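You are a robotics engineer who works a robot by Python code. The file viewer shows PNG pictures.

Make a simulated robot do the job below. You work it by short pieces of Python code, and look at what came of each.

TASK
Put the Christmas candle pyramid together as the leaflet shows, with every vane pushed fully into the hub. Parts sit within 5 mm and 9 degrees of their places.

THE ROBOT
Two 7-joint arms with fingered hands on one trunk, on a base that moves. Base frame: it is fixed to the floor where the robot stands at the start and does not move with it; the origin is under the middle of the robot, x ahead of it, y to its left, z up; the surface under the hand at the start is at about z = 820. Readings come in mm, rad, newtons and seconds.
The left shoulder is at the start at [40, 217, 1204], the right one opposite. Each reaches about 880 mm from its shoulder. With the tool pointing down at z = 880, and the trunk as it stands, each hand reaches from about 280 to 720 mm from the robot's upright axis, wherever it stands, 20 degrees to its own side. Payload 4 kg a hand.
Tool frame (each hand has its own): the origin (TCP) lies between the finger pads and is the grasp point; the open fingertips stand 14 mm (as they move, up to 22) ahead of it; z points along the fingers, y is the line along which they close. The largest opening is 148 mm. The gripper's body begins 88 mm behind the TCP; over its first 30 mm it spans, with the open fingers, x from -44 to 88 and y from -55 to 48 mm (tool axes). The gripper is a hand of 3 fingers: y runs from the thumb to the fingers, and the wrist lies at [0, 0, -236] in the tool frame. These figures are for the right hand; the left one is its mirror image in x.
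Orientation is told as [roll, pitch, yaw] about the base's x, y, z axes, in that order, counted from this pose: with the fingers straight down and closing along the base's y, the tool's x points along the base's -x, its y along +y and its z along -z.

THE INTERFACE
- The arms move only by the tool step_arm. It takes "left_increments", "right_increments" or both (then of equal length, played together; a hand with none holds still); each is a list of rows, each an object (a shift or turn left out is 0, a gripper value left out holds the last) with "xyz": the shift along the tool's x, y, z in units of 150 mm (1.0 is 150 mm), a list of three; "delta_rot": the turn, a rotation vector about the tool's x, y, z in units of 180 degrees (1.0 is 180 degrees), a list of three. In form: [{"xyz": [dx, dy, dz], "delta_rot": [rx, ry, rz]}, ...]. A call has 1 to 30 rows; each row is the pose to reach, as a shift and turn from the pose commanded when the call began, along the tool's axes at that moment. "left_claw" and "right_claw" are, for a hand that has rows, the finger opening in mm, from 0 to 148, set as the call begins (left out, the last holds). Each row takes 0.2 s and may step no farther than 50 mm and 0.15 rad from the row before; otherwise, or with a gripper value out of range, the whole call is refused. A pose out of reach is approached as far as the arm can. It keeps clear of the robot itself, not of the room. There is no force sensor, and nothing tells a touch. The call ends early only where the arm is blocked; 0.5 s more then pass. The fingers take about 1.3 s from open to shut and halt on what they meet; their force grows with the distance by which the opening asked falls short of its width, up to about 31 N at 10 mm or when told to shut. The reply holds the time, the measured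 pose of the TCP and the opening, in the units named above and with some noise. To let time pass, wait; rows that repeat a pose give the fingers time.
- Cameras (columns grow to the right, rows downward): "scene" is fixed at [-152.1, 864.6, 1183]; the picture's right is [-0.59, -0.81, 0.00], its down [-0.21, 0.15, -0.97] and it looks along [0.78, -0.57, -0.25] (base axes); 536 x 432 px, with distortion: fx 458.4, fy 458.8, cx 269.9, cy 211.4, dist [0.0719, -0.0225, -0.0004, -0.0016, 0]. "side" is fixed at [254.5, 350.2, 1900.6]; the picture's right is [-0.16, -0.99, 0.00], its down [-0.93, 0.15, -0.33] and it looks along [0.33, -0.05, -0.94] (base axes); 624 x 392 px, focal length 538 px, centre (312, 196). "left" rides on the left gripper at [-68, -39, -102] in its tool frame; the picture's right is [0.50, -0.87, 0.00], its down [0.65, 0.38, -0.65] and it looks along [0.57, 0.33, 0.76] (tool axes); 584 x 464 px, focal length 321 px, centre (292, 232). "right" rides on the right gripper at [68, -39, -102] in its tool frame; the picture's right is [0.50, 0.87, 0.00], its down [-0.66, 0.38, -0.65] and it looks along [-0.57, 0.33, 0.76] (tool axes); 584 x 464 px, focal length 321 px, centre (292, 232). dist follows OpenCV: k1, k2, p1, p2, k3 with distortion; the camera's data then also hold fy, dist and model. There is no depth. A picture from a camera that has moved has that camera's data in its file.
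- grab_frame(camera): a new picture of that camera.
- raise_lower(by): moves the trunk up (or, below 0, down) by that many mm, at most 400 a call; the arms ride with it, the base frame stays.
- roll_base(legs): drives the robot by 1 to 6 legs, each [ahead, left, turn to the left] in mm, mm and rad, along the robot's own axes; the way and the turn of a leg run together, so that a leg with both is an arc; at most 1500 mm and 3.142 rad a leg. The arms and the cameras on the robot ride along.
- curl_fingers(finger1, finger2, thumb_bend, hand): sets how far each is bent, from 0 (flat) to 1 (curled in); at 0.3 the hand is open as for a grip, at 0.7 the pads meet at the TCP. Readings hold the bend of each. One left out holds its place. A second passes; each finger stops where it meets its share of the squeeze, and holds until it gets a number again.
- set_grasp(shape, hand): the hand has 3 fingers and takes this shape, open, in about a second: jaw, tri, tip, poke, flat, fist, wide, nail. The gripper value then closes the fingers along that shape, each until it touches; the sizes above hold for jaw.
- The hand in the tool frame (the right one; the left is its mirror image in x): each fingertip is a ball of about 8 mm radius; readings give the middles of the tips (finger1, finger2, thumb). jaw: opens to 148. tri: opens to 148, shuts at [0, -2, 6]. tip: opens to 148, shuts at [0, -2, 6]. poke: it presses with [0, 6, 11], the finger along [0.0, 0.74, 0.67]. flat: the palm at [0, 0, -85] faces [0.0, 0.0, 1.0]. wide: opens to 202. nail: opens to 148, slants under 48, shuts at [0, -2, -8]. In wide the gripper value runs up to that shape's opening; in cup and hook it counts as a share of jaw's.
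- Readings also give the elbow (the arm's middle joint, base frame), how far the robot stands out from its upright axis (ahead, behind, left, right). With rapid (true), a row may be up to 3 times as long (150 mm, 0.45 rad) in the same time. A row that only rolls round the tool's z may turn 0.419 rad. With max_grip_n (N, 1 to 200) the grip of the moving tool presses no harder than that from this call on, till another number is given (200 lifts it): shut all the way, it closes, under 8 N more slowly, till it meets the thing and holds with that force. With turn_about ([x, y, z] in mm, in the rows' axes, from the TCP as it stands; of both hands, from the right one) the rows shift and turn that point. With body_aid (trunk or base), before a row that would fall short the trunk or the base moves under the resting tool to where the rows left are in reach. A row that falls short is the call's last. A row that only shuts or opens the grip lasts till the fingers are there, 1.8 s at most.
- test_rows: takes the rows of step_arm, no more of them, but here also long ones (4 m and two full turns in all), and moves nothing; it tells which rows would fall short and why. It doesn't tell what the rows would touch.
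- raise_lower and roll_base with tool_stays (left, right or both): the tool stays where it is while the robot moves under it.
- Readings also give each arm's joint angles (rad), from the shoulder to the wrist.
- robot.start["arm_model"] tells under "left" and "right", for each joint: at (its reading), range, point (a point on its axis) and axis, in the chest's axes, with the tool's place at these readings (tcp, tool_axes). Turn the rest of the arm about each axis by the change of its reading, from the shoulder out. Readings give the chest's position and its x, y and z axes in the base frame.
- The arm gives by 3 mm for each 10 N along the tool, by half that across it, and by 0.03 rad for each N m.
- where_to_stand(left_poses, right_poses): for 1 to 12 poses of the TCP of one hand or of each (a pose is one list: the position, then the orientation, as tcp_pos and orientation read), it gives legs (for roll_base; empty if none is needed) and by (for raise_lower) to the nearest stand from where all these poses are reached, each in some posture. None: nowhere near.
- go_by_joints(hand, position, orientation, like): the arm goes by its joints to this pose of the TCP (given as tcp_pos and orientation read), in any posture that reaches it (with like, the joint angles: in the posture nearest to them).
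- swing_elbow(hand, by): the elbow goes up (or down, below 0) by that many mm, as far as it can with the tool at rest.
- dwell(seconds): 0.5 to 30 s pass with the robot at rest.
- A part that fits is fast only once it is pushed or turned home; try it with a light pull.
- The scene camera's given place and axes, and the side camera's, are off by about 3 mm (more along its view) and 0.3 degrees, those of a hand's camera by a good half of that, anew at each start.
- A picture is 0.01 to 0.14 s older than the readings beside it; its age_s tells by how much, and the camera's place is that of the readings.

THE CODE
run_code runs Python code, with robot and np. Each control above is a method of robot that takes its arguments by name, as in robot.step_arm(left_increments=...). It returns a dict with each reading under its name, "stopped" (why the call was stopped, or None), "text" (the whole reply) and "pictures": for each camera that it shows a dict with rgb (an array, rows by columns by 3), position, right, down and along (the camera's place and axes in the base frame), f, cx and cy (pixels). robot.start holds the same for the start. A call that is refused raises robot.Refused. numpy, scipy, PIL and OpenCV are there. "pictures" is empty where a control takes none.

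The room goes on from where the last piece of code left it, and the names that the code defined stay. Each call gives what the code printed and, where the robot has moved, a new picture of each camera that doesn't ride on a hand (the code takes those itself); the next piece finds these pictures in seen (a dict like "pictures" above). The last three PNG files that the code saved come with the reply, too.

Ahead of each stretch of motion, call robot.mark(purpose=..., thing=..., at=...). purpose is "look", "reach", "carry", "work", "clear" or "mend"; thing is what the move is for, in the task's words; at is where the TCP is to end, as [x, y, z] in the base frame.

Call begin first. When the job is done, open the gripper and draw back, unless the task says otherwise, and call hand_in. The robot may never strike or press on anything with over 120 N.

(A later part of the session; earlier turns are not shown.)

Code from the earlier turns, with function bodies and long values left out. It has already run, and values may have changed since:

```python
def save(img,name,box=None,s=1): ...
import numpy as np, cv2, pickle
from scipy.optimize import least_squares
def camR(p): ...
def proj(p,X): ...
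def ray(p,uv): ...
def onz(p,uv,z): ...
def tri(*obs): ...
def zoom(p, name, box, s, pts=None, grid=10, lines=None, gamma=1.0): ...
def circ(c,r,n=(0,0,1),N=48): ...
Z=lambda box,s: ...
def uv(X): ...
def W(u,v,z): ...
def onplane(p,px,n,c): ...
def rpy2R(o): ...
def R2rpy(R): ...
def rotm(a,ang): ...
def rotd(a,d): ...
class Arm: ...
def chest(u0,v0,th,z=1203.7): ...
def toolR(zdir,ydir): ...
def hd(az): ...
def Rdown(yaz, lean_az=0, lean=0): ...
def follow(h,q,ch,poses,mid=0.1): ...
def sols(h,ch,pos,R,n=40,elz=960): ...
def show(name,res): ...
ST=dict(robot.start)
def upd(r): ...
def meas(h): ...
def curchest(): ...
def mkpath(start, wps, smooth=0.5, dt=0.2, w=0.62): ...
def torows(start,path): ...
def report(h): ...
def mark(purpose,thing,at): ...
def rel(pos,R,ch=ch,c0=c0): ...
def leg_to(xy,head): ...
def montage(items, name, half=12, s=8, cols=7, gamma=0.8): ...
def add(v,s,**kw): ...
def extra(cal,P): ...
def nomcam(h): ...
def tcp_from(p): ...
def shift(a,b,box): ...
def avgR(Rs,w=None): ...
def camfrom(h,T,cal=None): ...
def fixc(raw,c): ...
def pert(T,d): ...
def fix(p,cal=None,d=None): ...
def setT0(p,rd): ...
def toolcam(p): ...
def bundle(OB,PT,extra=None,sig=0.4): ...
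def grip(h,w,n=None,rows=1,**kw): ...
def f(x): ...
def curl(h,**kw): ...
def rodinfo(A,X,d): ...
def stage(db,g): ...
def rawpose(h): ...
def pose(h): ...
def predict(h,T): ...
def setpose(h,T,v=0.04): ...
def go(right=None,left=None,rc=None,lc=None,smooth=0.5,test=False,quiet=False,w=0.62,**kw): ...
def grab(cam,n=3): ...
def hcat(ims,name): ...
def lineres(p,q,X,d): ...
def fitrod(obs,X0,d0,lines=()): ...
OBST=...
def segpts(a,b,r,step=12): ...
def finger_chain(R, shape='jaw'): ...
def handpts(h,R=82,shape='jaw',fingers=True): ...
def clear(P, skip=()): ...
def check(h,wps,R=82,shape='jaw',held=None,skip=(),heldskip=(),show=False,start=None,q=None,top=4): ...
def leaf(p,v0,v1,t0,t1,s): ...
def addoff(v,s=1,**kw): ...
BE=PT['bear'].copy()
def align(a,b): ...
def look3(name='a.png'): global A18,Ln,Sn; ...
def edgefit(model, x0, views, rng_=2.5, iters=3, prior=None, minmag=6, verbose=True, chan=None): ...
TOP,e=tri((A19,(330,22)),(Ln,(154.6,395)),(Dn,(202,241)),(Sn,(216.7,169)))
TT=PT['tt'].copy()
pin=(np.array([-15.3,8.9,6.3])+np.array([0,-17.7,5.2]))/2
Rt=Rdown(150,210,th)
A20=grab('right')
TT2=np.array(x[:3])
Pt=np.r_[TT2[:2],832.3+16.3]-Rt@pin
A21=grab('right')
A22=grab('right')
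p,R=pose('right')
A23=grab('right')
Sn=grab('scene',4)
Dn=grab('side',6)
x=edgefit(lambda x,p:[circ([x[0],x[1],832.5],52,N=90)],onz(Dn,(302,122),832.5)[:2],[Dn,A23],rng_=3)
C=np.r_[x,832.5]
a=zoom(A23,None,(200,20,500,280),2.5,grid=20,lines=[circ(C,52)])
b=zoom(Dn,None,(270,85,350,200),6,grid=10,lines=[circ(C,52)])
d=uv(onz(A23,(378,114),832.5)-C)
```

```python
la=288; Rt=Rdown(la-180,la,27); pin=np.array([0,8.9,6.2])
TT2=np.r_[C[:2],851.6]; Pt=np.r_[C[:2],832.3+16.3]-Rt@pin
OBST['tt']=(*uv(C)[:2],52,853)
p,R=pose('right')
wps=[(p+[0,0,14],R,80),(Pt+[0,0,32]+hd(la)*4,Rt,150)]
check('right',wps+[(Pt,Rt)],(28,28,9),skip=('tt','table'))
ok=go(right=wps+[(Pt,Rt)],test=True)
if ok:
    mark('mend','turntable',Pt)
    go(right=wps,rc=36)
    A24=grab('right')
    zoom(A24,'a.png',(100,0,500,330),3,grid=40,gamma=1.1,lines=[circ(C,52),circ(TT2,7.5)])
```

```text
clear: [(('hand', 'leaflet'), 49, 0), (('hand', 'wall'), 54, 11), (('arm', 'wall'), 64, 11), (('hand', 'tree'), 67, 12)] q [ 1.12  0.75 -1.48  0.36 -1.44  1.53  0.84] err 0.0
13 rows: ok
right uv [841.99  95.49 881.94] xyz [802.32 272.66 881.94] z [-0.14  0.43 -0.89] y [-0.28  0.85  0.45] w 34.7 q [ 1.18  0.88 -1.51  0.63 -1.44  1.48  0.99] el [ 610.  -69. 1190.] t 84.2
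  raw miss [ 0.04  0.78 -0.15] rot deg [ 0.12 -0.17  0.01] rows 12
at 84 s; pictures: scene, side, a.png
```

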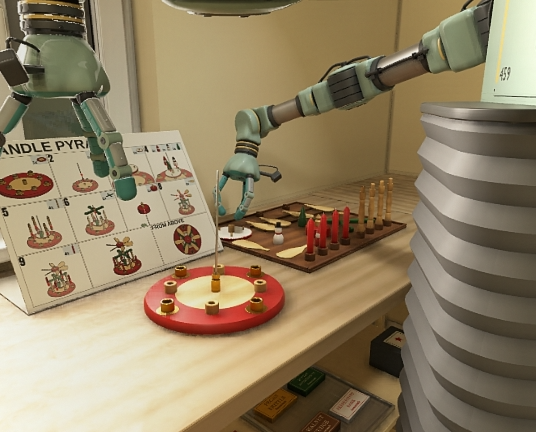

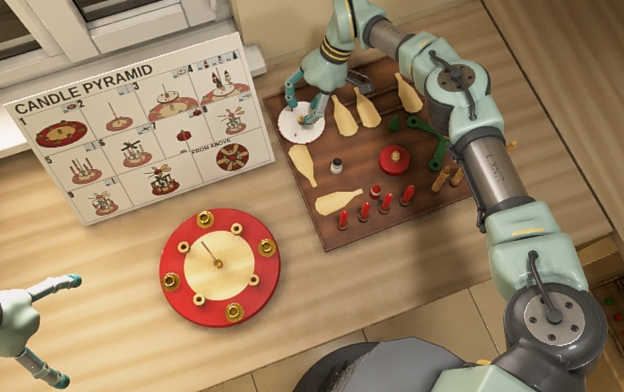

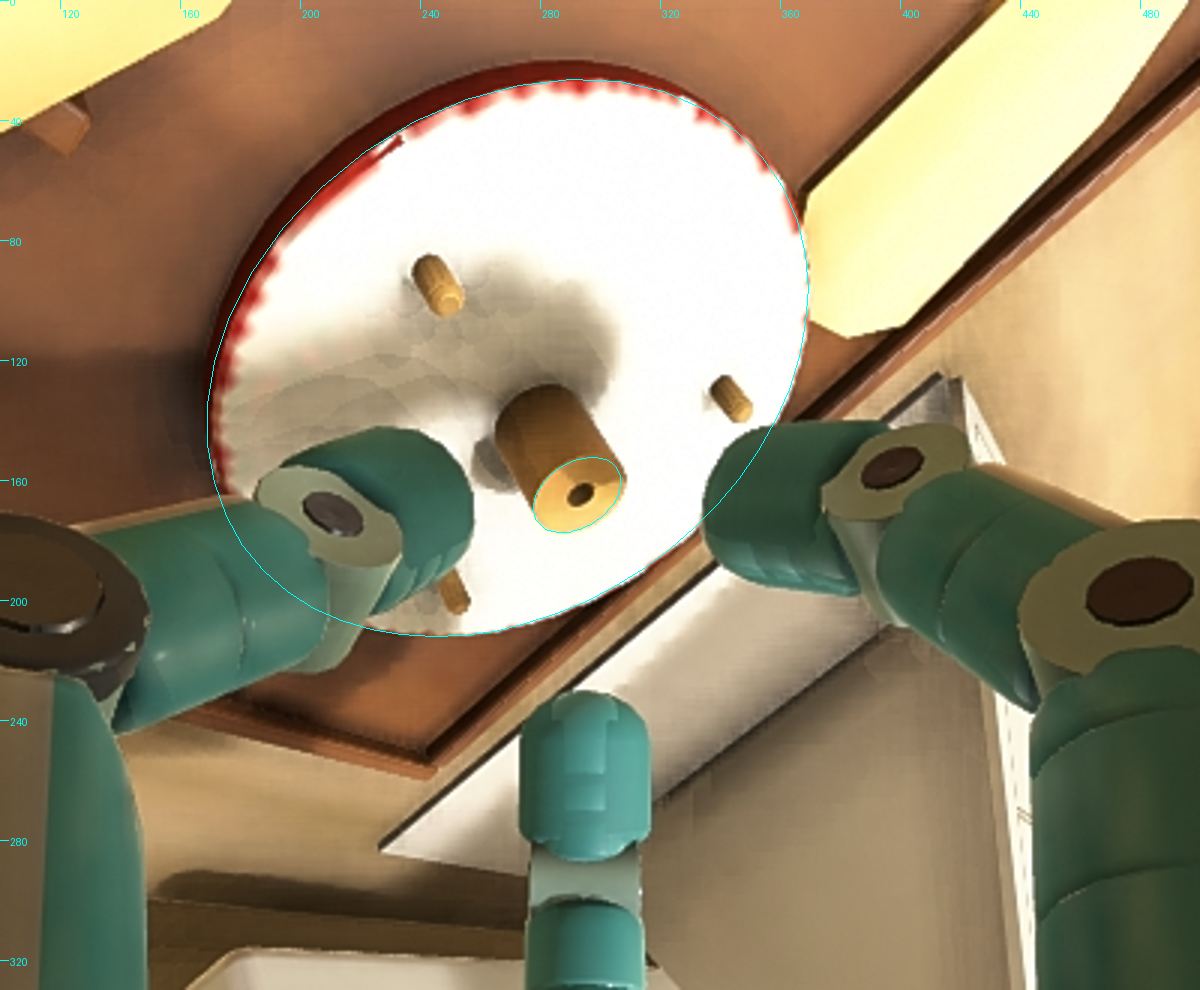

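```python
x=edgefit(lambda x,p:[circ([x[0],x[1],851.6],7.9,N=60)],TT2[:2],[A24],rng_=2); TT2=np.r_[x,851.6]; print(uv(TT2))
curl('right',thumb_bend=0.69)
pin=np.array([0,7.6,7.0]); Pt=np.r_[TT2[:2],832.4+15.9]-Rt@pin
go(right=[(Pt+[0,0,14]+hd(la)*3,Rt,70),(Pt+[0,0,3]+hd(la)*1.2,Rt,35),(Pt,Rt,20)],smooth=0.4,max_grip_n=8)
A25=grab('right')
x=edgefit(lambda x,p:[circ([x[0],x[1],851.6],7.9,N=60)],TT2[:2],[A25],rng_=2); T3=np.r_[x,851.6]
p,R=A25['T']; print(ST['right_fingertips'],[uv(p+R@t-T3) for t in A25['tips']],'axis off pin',uv(T3-p-R@pin))
zoom(A25,'a.png',(190,90,400,280),4.5,grid=20,gamma=0.9,lines=[circ(T3,7.9)])
```

```text
edgefit [794.48 284.81] n 57 median px 0.14
[836.92 109.02 851.6 ]
right width 17.7 tips [[22.6, 12.9, 6.5], [-22.4, 12.8, 6.1], [0.0, -11.2, 5.7]] bend [0.6, 0.6, 0.69] t 85.2
right uv [840.72 100.12 850.94] xyz [800.09 276.92 850.94] z [-0.14  0.43 -0.89] y [-0.28  0.85  0.45] w 17.2 q [ 1.12  0.79 -1.5   0.46 -1.41  1.49  0.89] el [ 612.  -38. 1168.] t 87.0
  raw miss [ 1.37  1.05 -0.28] rot deg [ 0.13 -0.11  0.  ] rows 6
edgefit [793.99 284.23] n 57 median px 0.16
[[22.6, 12.9, 6.5], [-22.4, 12.8, 6.1], [0.6, -9.0, 4.7]] [array([-21.55,  -1.68,  -0.62]), array([21.33, 11.96, -0.25]), array([  5.66, -14.21,  -8.94])] axis off pin [-1.33 -1.03  3.44]
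at 87 s; pictures: scene, side, a.png
```

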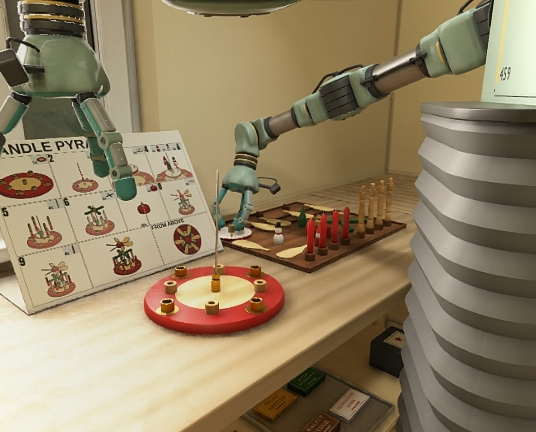

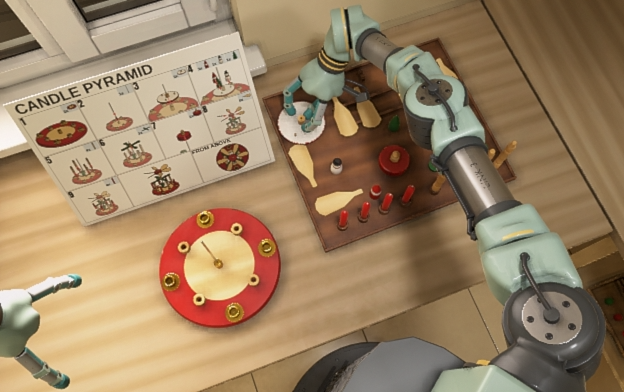

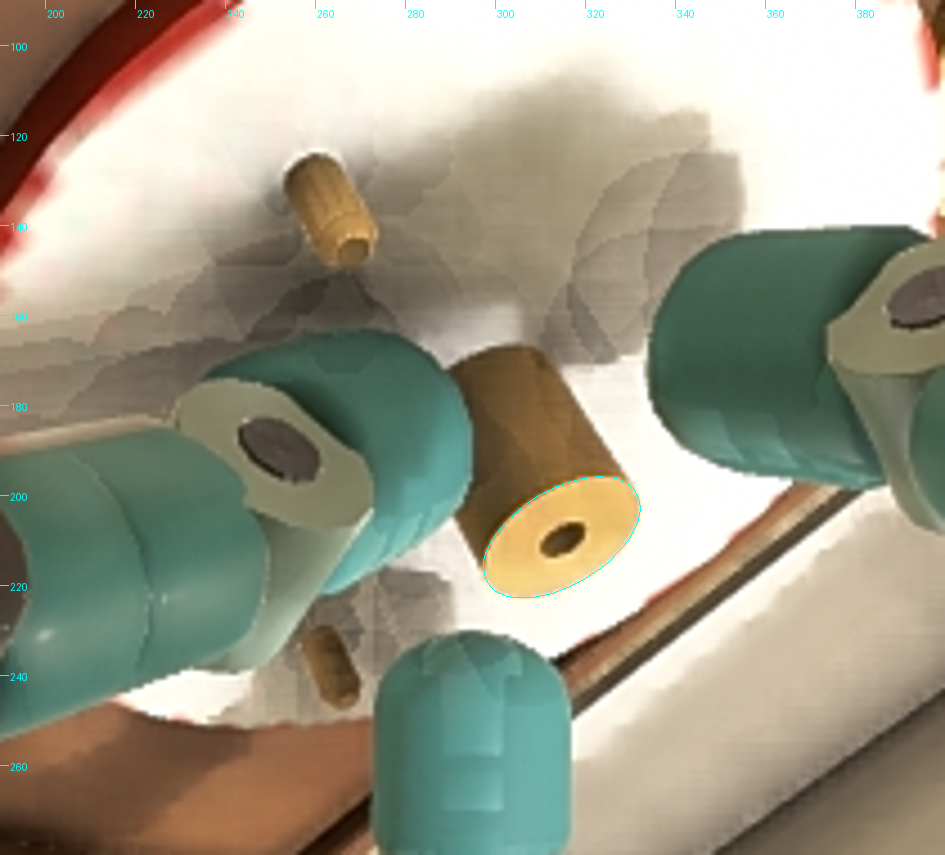

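```python
go(right=[(p+W(-1.3,-0.5,-1.6),R,15)],smooth=0.2)
curl('right',finger1=0.675,finger2=0.675)
A26=grab('right'); p,R=pose('right'); print([uv(p+R@t-T3) for t in A26['tips']])
zoom(A26,'a.png',(190,90,400,280),4.5,grid=20,gamma=0.9,lines=[circ(T3,7.9)])
```

```text
right uv [839.6   99.44 849.71] xyz [799.15 276.02 849.71] z [-0.14  0.43 -0.89] y [-0.28  0.85  0.46] w 16.0 q [ 1.12  0.8  -1.49  0.48 -1.41  1.47  0.9 ] el [ 610.  -41. 1168.] t 88.0
  raw miss [ 0.42 -0.42  0.85] rot deg [ 0.1  -0.17  0.01] rows 2
right width 7.3 tips [[14.2, 8.3, 7.4], [-12.9, 7.0, 6.5], [-0.3, -9.9, 6.0]] bend [0.65, 0.66, 0.69] t 89.4
[array([-13.62,  -2.96,  -4.13]), array([12.63,  3.94, -3.8 ]), array([  5.41, -14.47, -11.11])]
at 89 s; pictures: scene, side, a.png
```

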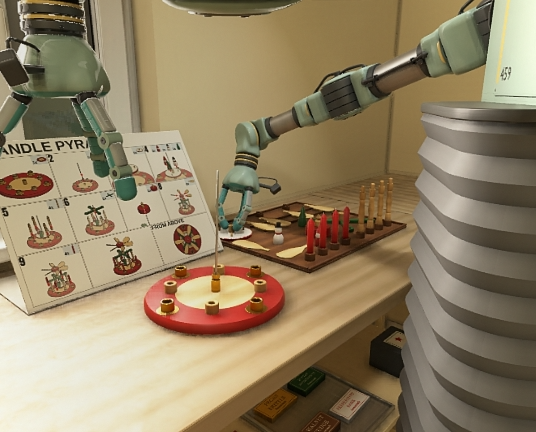

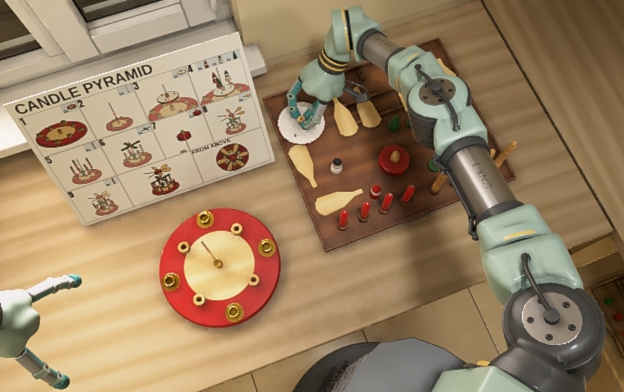

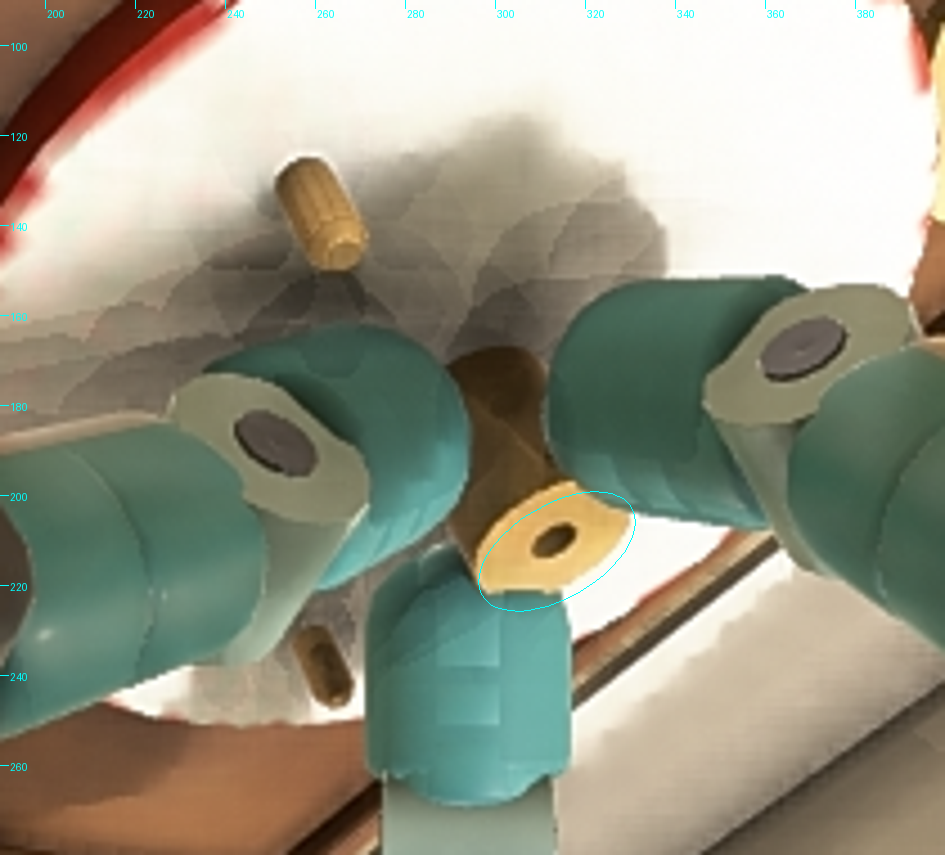

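```python
mark('carry','turntable',BE+[0,0,30])
go(right=[(p+[0,0,4],R,15),(p+[0,0,20],R,40)],smooth=0.4); print(ST['right_fingertips'],ST['right_bend'])
A27=grab('right'); Sn=grab('scene',4)
hcat([zoom(x,None,(170,40,420,280),2.4,grid=20,gamma=0.9) for x in(A26,A27)]+[zoom(Sn,None,(205,195,255,245),6,grid=10)],'a.png')
```

```text
right uv [839.35  99.7  869.55] xyz [798.85 276.22 869.55] z [-0.14  0.43 -0.89] y [-0.28  0.85  0.46] w 5.4 q [ 1.15  0.87 -1.5   0.61 -1.43  1.46  0.99] el [ 610.  -58. 1181.] t 90.9
  raw miss [-0.38 -0.15 -1.86] rot deg [-0.08  0.13 -0.06] rows 6
[[12.1, 9.3, 6.2], [-13.8, 8.2, 7.3], [0.0, -8.1, 4.5]] [0.66, 0.65, 0.69]
at 91 s; pictures: scene, side, a.png
```

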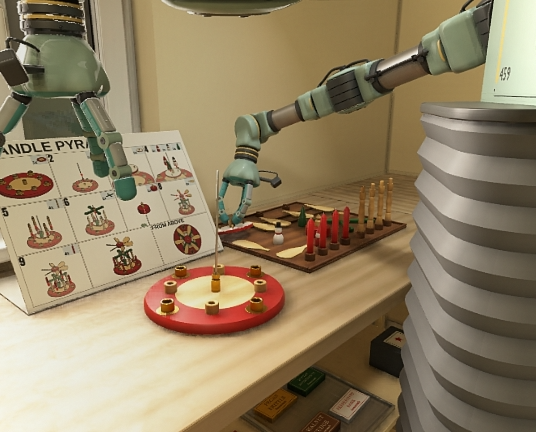

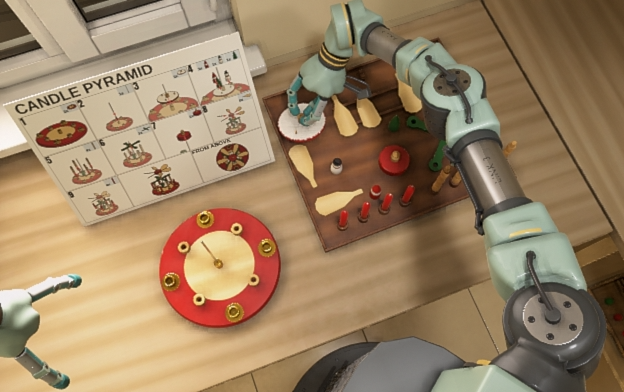

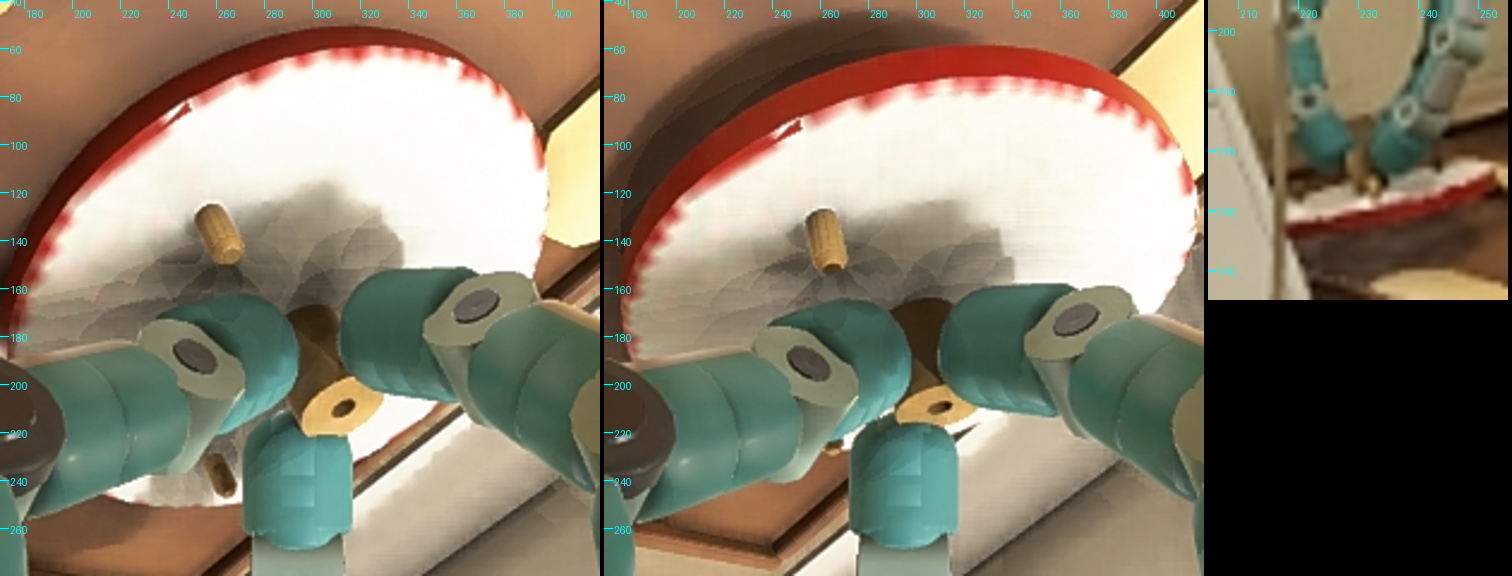

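```python
Ln=grab('left',4); Dn=grab('side',4)
def ttmodel(x,p):
    n=np.array([x[3],x[4],1.]); n/=np.linalg.norm(n); c=np.array(x[:3]); to=np.asarray(p['position'])-c
    top=circ(c,52,n,N=120); bot=circ(c-6.6*n,52,n,N=120); w=to-(to@n)*n; w/=np.linalg.norm(w)
    k=((circ([0,0,0],1,n,N=120))@w); 
    return [top,bot,circ(c+19.2*n,7.9,n,N=40)]
def ttpts(A,hole,pegs,S=None,extra=()):
    pass
# first guess from the boss hole, the peg and the rim in the scene picture
def f(x):
    n=np.array([x[3],x[4],1.]); n/=np.linalg.norm(n); c=np.array(x[:3]); r=list(proj(A27,c+19.2*n)[0]-(310,209.5))
    for p,pts,dz in((A27,[(200,119),(240,98),(280,80.5),(320,72),(360,74),(400,91),(416,120),(410,155)],0),(A27,[(200,107.5),(240,82),(280,65.5),(320,58.5),(360,62)],-6.6),(Sn,[(218.5,234.3),(230,232.7),(240,230),(250,226)],-6.6),(Sn,[(252,222.5),(240,227.3),(228,230.5)],0)):
        q=proj(p,circ(c+dz*n,52,n,N=720))
        for a in pts: r.append(np.linalg.norm(q-a,axis=1).min())
    return np.array(r)
s=least_squares(f,[*C[:2],852,0.2,0.1],diff_step=1e-4,x_scale=[1,1,1,.02,.02]); x=s.x; print(s.fun)
n=np.array([x[3],x[4],1.]); n/=np.linalg.norm(n); c=np.array(x[:3]); p,R=A27['T']
print(uv(c),uv(n),np.degrees(np.arccos(n[2])),'tool',R.T@(c-p),R.T@n)
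for t in A27['tips']:
    d=p+R@t-c; print('height',(d@n).round(1),'radius',np.linalg.norm(d-(d@n)*n).round(1))
upd(robot.dwell(seconds=1.0)); print(ST['right_fingertips'])
A28=grab('right'); print(shift(A27,A28,(230,110,290,160)),shift(A27,A28,(300,50,400,90)))
hcat([zoom(a,None,(170,40,420,280),2.8,grid=20,gamma=0.9,lines=ttmodel(x,a)) for a in(A27,A28)],'a.png')
```

```text
[-0.14  0.84  4.19  1.74  0.23  1.44  1.13  0.73  0.87  1.15  0.13  2.75  1.64  0.56  0.32  0.17  0.19  0.03  0.56  0.07  0.14  0.38]
[832.69 109.86 848.51] [0.26 0.04 0.96] 15.49723719182881 tool [ 3.27  0.85 24.07] [-0.27  0.4  -0.88]
height 16.7 radius 13.8
height 22.2 radius 11.6
height 14.5 radius 16.2
[[12.3, 8.6, 6.2], [-13.4, 8.4, 7.7], [-0.8, -9.4, 6.0]]
(array([-3.89, -1.35], dtype=float32), 0.9754666433320259) (array([ 4.07, -5.34], dtype=float32), 0.897688979663322)
at 92 s; pictures: scene, side, a.png
```

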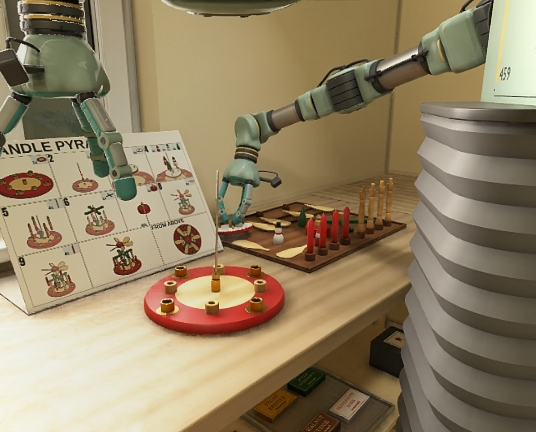

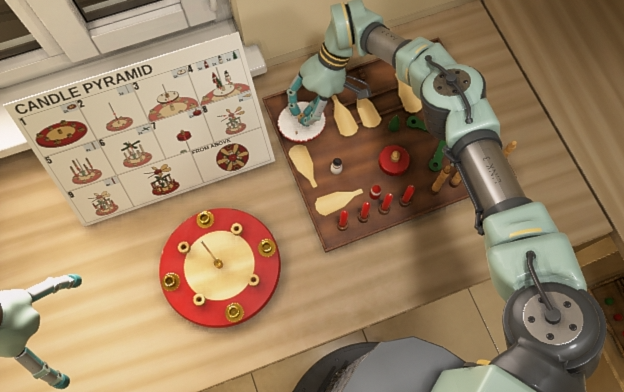

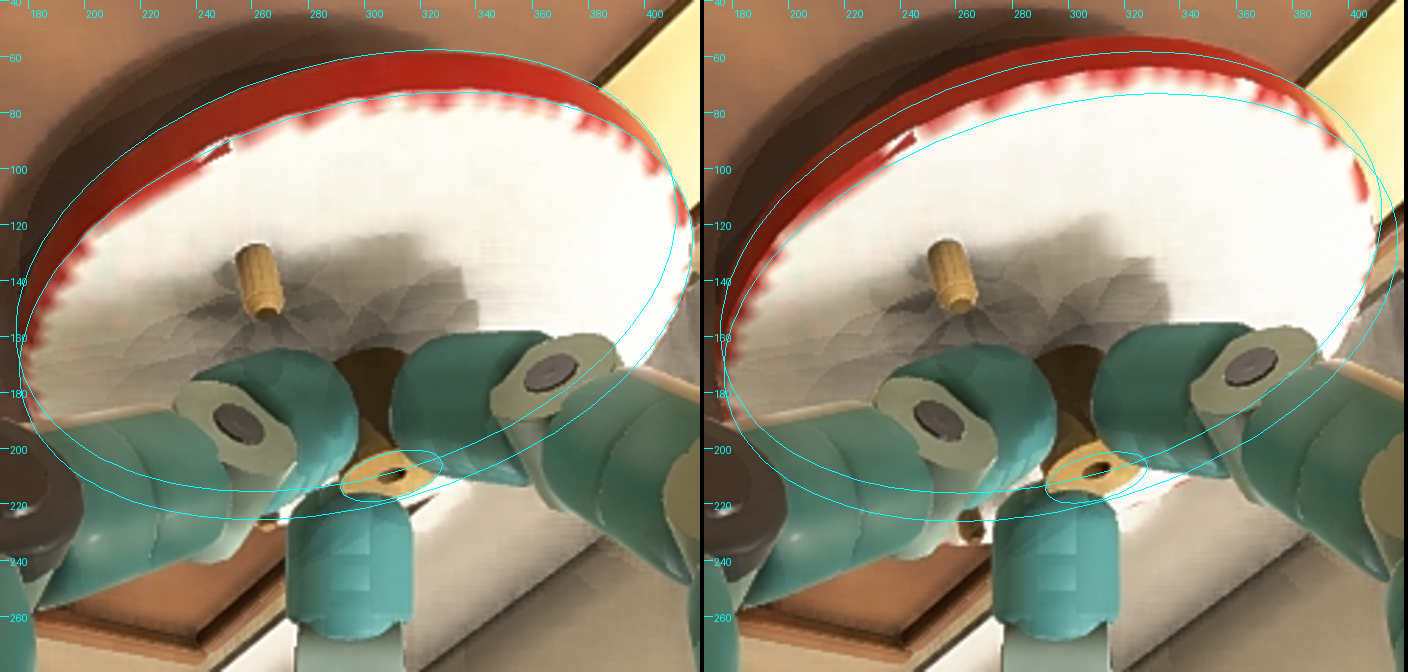

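```python
p,R=pose('right')
mark('mend','turntable',p-[0,0,16])
go(right=[(p+[0,0,-16],R,30)],smooth=0.3)
A29=grab('right')
curl('right',finger1=0.6,finger2=0.6)
A30=grab('right')
hcat([zoom(a,None,(170,40,420,280),2.8,grid=20,gamma=0.9) for a in(A29,A30)],'a.png')
```

```text
right uv [839.26  99.63 853.6 ] xyz [798.77 276.13 853.6 ] z [-0.14  0.43 -0.89] y [-0.28  0.85  0.46] w 6.3 q [ 1.12  0.82 -1.49  0.51 -1.42  1.47  0.92] el [ 611.  -48. 1168.] t 93.4
  raw miss [-0.19 -0.1   0.99] rot deg [ 0.07 -0.04 -0.09] rows 5
right width 15.2 tips [[21.6, 12.4, 6.4], [-21.0, 13.3, 7.0], [0.3, -9.3, 5.4]] bend [0.61, 0.61, 0.69] t 94.7
at 95 s; pictures: scene, side, a.png
```

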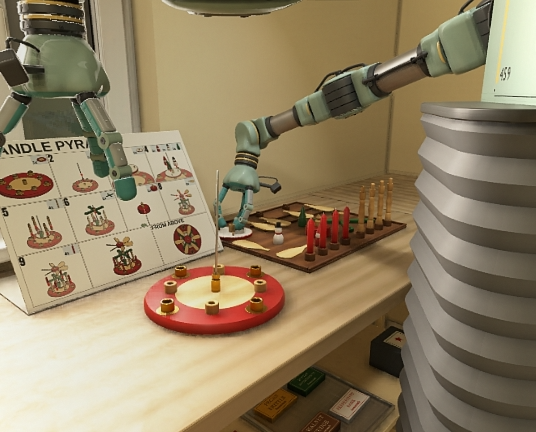

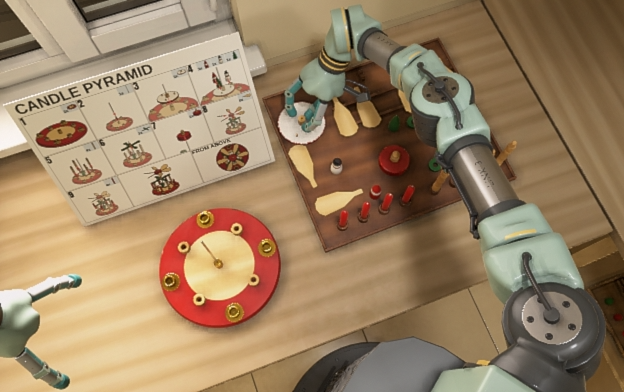

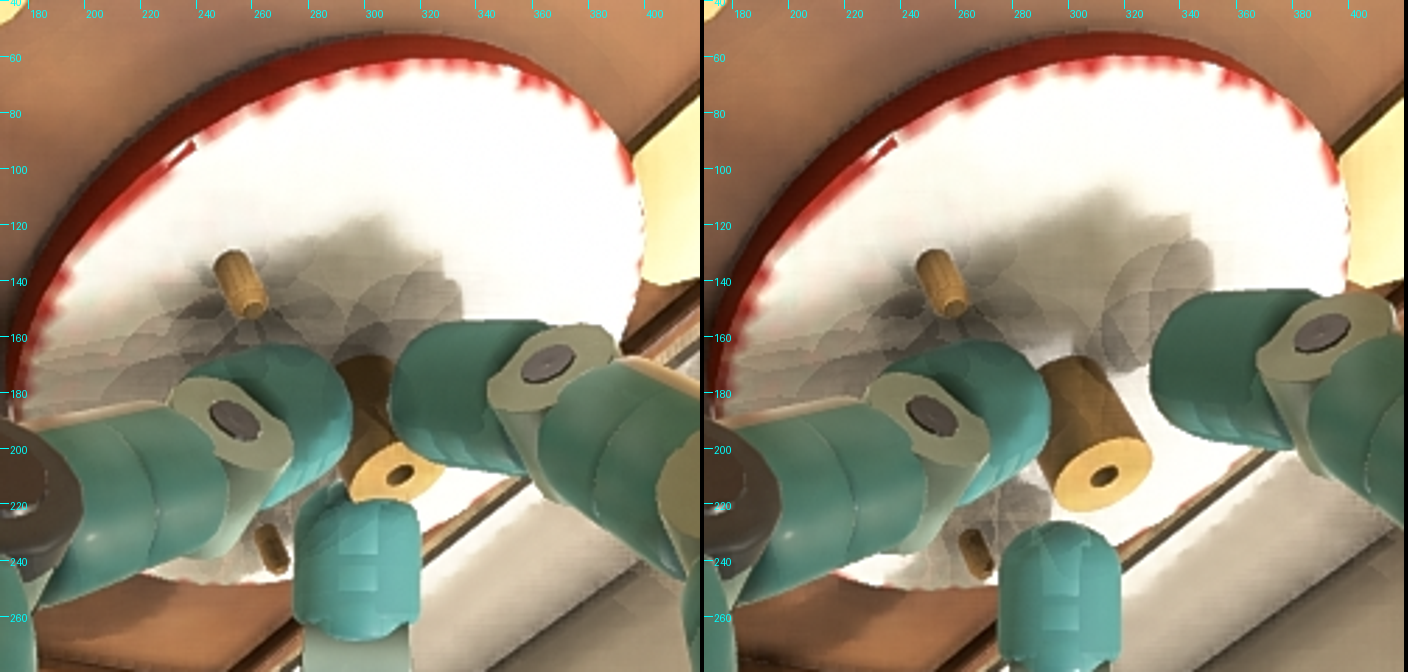

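```python
x=edgefit(lambda x,p:[circ([x[0],x[1],851.6],7.9,N=60)],onz(A30,(313,210),851.6)[:2],[A30],rng_=2); T3=np.r_[x,851.6]; print(uv(T3))
Rv=Rdown(125); Pv=np.r_[T3[:2],832.4+11+6]
p,R=pose('right')
wps=[(p+[0,0,10]+hd(288)*2,R,50),(Pv+[0,0,22],Rv,100)]
check('right',wps+[(Pv,Rv)],(25,25,25),skip=('tt','table'))
mark('reach','turntable',Pv)
go(right=wps,smooth=0.4)
go(right=[(Pv+[0,0,14],Rv,20),(Pv,Rv,35)],rc=30,smooth=0.4)
A31=grab('right'); p,R=A31['T']
x=edgefit(lambda x,p:[circ([x[0],x[1],851.6],7.9,N=60)],T3[:2],[A31],rng_=3); T4=np.r_[x,851.6]; print(uv(T4-p))
zoom(A31,'a.png',(170,60,420,300),4,grid=20,gamma=0.9,lines=[circ(T4,7.9)])
```

```text
edgefit [794.1 286.8] n 53 median px 0.41
[836.97 111.05 851.6 ]
clear: [(('hand', 'leaflet'), 31, 8), (('hand', 'wall'), 56, 0), (('arm', 'leaflet'), 58, 8), (('hand', 'snow'), 66, 8)] q [ 1.27  0.78 -1.73  0.87 -1.88  1.36  1.27] err 0.0
right uv [836.64 109.91 870.39] xyz [794.02 285.62 870.39] z [-0.   -0.01 -1.  ] y [-0.57  0.82 -0.  ] w 17.3 q [ 1.34  0.83 -1.78  0.98 -1.88  1.38  1.32] el [ 622.  -44. 1219.] t 97.3
  raw miss [-0.37 -1.3  -1.15] rot deg [-0.42  0.11 -0.16] rows 8
right uv [836.81 111.46 850.39] xyz [793.86 287.17 850.39] z [ 0.  0. -1.] y [-0.57  0.82 -0.  ] w 29.9 q [ 1.29  0.81 -1.76  0.93 -1.87  1.33  1.31] el [ 622.  -35. 1207.] t 99.2
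  raw miss [-0.27  0.71  1.74] rot deg [ 0.01 -0.14 -0.25] rows 6
edgefit [794.08 285.99] n 44 median px 0.31
[-0.04 -1.2   1.21]
at 99 s; pictures: scene, side, a.png
```

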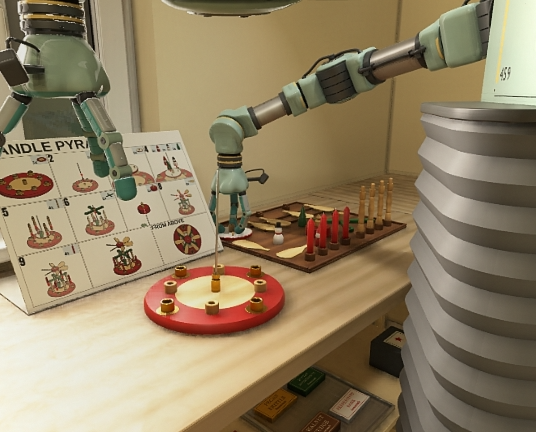

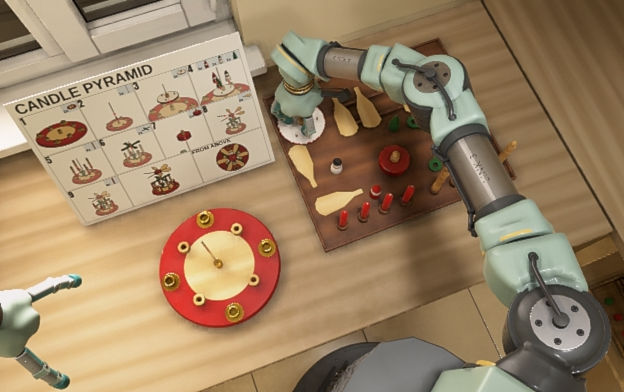

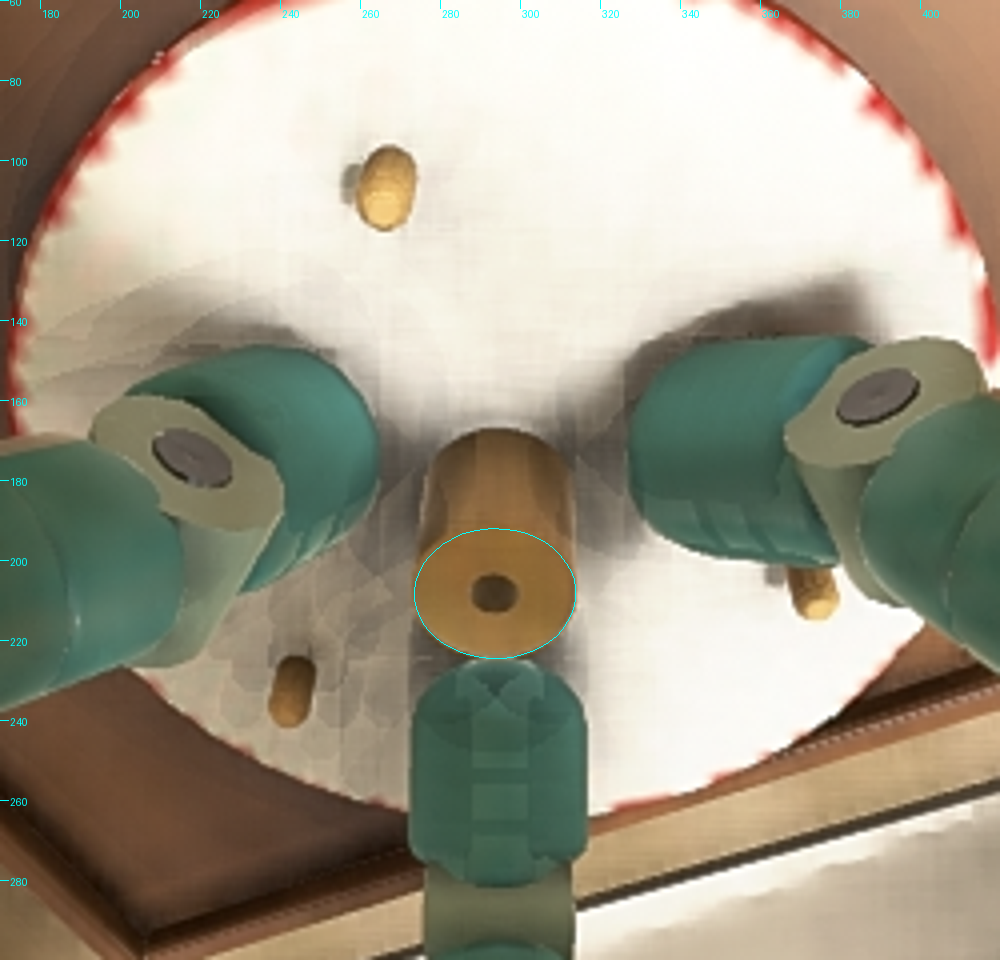

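```python
grip('right',0,10)
A32=grab('right'); p,R=pose('right')
mark('carry','turntable',TOP+[0,0,30])
go(right=[(p+[0,0,4],R,15),(p+[0,0,30],R,50)],smooth=0.4); print(ST['right_fingertips'],ST['right_bend'])
A33=grab('right'); Sn=grab('scene',4)
hcat([zoom(x,None,(160,30,430,290),2.2,grid=20,gamma=0.9) for x in(A32,A33)]+[zoom(Sn,None,(205,195,255,245),6,grid=10)],'a.png')
```

```text
right width 11.5 tips [[13.3, 7.6, 6.1], [-7.4, 4.6, 5.7], [0.0, -15.1, 6.2]] bend [0.66, 0.69, 0.66] t 100.6
right uv [837.41 111.82 879.92] xyz [794.37 287.64 879.92] z [ 0.  0. -1.] y [-0.57  0.82  0.  ] w 10.6 q [ 1.35  0.84 -1.78  0.99 -1.89  1.39  1.33] el [ 626.  -45. 1223.] t 102.2
  raw miss [ 0.9  -1.04 -0.89] rot deg [-0.04  0.01 -0.07] rows 6
[[10.0, 6.8, 5.2], [-6.3, 3.1, 5.0], [0.2, -15.5, 6.4]] [0.68, 0.71, 0.66]
at 102 s; pictures: scene, side, a.png
```

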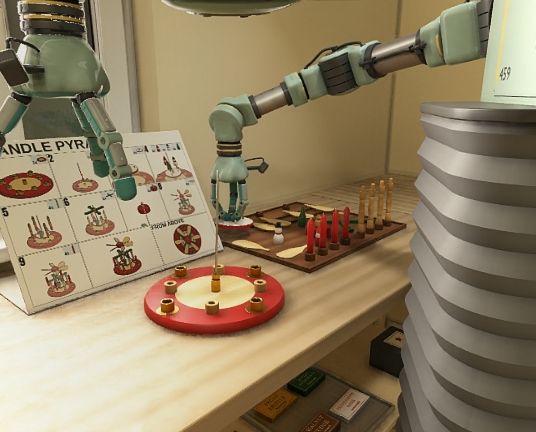

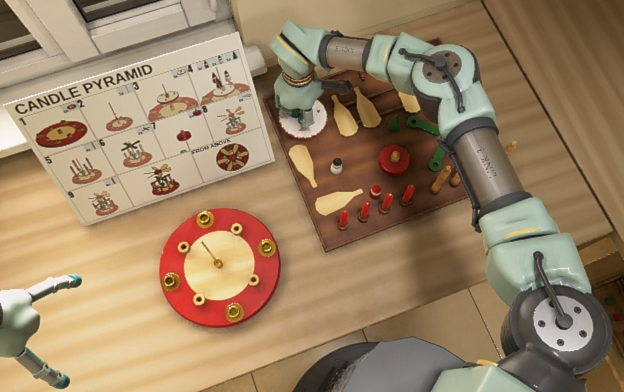

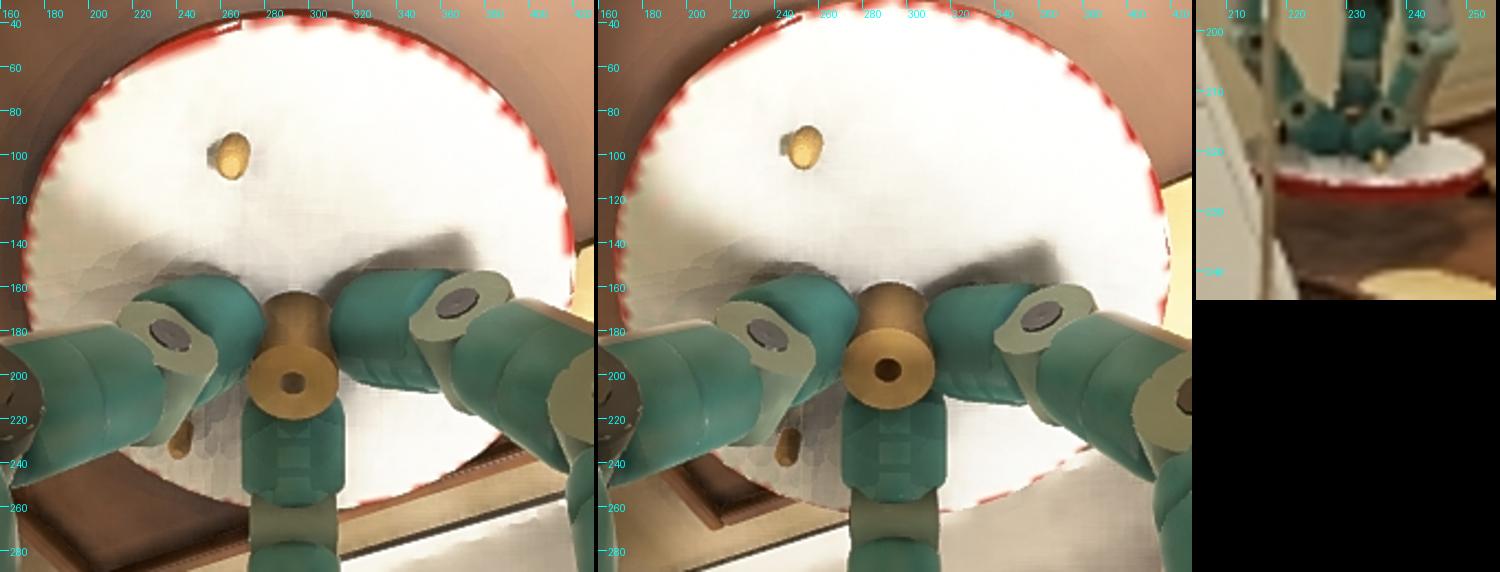

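```python
p,R=pose('right')
go(right=[(p+W(-25,5,45),R,70)],smooth=0.5); print(ST['right_fingertips'],ST['right_bend'])
A34=grab('right'); Sn=grab('scene',4)
print(shift(A33,A34,(235,80,275,115)),shift(A33,A34,(272,178,312,216)))
hcat([zoom(x,None,(160,20,430,290),2.2,grid=20,gamma=0.9) for x in(A33,A34)]+[zoom(Sn,None,(215,175,265,225),6,grid=10)],'a.png')
```

```text
right uv [811.98 116.   925.21] xyz [768.63 286.31 925.21] z [ 0.  0. -1.] y [-0.57  0.82  0.  ] w 10.5 q [ 1.47  0.93 -1.83  1.24 -1.94  1.45  1.46] el [ 624.  -75. 1258.] t 104.0
  raw miss [-0.67 -1.27  0.44] rot deg [ 0.   -0.02 -0.06] rows 7
[[13.6, 7.5, 5.9], [-6.9, 0.3, 4.8], [0.1, -14.6, 6.0]] [0.66, 0.71, 0.66]
Traceback (most recent call last):
  File "code66", line 5, in <module>
    print(shift(A33,A34,(235,80,275,115)),shift(A33,A34,(272,178,312,216)))
          ~~~~~^^^^^^^^^^^^^^^^^^^^^^^^^^
  File "code18", line 5, in shift
    cc,w=cv2.findTransformECC(A[y0:y1,x0:x1],B[y0:y1,x0:x1],w,cv2.MOTION_TRANSLATION,(3,100,1e-6),None,3); return w[:,2],cc
         ~~~~~~~~~~~~~~~~~~~~^^^^^^^^^^^^^^^^^^^^^^^^^^^^^^^^^^^^^^^^^^^^^^^^^^^^^^^^^^^^^^^^^^^^^^^^^^^^
cv2.error: OpenCV(4.12.0) /io/opencv/modules/video/src/ecc.cpp:589: error: (-7:Iterations do not converge) The algorithm stopped before its convergence. The correlation is going to be minimized. Images may be uncorrelated or non-overlapped in function 'findTransformECC'
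at 104 s; pictures: scene, side
```

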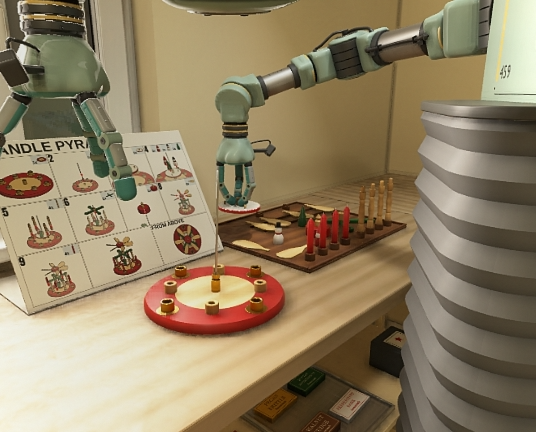

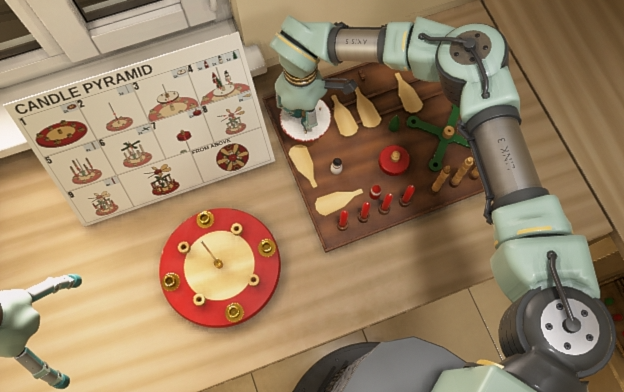

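```python
hcat([zoom(x,None,(160,20,430,290),2.2,grid=20,gamma=0.9) for x in(A33,A34)]+[zoom(Sn,None,(215,175,265,225),6,grid=10)],'a.png')
print(ST['text'])
```

```text
time: 104.0
left_tcp_pos: [392.0, 734.9, 1079.7]
left_orientation: [0.005, 0.0, 3.006]
left_width: 147.9
left_shape: jaw
left_bend: [0.3, 0.3, 0.3]
left_fingertips: [[-71.1, 40.5, 5.7], [70.9, 41.4, 5.8], [-0.3, -82.1, 6.1]]
left_joint angles: [1.515, 0.344, -1.335, 1.143, -2.463, 2.164, 0.642]
left_elbow: [112.6, 693.4, 1274.6]
right_tcp_pos: [768.1, 285.1, 925.5]
right_orientation: [0.002, -0.003, 0.822]
right_width: 10.5
right_shape: jaw
right_bend: [0.66, 0.71, 0.66]
right_fingertips: [[13.6, 7.5, 5.9], [-6.9, 0.3, 4.8], [0.1, -14.6, 6.0]]
right_joint angles: [1.468, 0.934, -1.829, 1.243, -1.937, 1.449, 1.463]
right_elbow: [625.4, 59.5, 1258.2]
right joints allow a turn about the tool's z of: [1.571, -4.363]
trunk travel left (down, up): [-456.0, 50.0]
robot x, y, heading: [77.3, 194.9, 0.821]
stands out: [694.0, 276.0, 387.0, 564.0]
chest position: [78.9, 194.6, 1287.1]
chest axes: [[0.6814, 0.7319, -0.0053], [-0.7319, 0.6814, 0.0013], [0.0045, 0.003, 1.0]]
at 104 s; pictures: a.png
```

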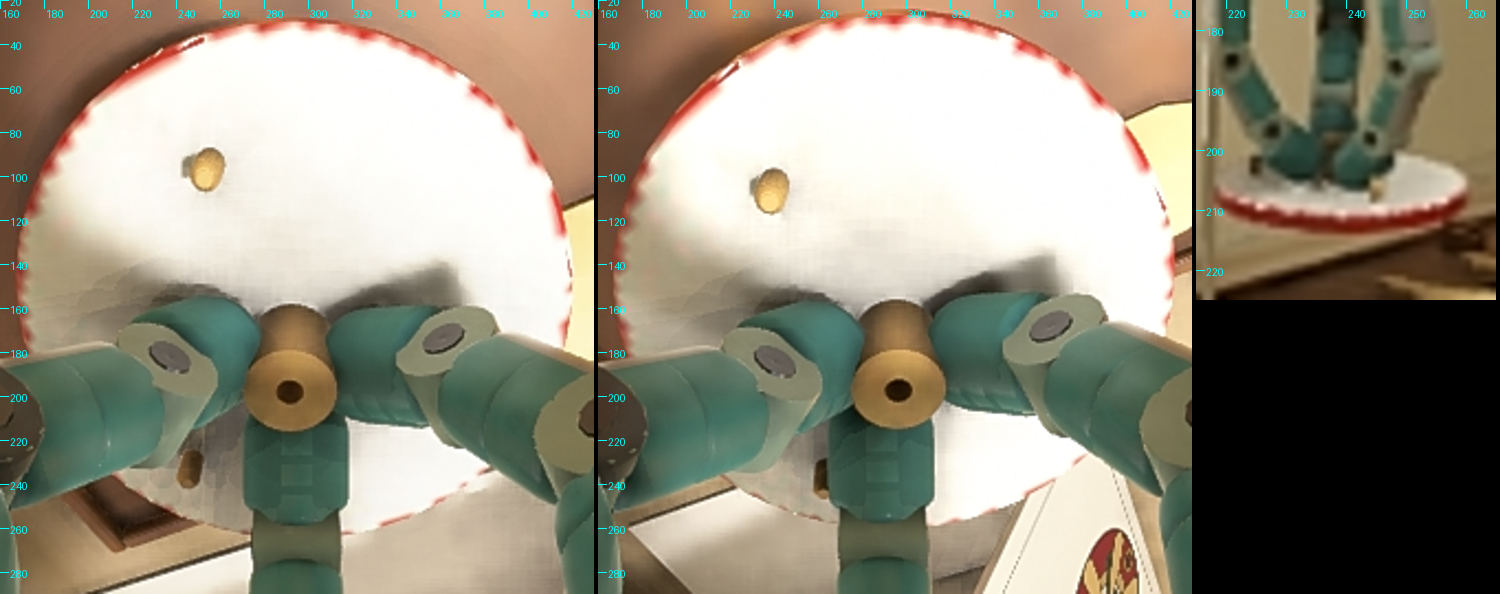

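```python
p,R=pose('right')
go(right=[(p+W(-6,3,-12),R,20)],smooth=0.3,max_grip_n=4); print(ST['right_fingertips'],ST['right_bend'])
A35=grab('right')
upd(robot.dwell(seconds=1.0)); print(ST['right_fingertips'],ST['right_bend'])
A36=grab('right')
hcat([zoom(x,None,(160,20,430,290),1.8,grid=20,gamma=0.9) for x in(A34,A35,A36)],'a.png')
```

```text
right uv [806.2  119.58 912.89] xyz [762.22 288.58 912.89] z [ 0.  0. -1.] y [-0.57  0.82  0.  ] w 11.9 q [ 1.44  0.93 -1.82  1.25 -1.94  1.42  1.49] el [ 621.  -77. 1249.] t 105.6
  raw miss [ 0.43  1.19 -0.65] rot deg [-0.02  0.04  0.03] rows 5
[[13.6, 7.5, 5.9], [-5.7, 3.1, 5.3], [-1.1, -15.1, 5.7]] [0.66, 0.71, 0.66]
[[13.6, 7.5, 5.9], [-5.7, 3.1, 5.3], [-1.1, -15.1, 5.7]] [0.66, 0.71, 0.66]
at 107 s; pictures: scene, side, a.png
```

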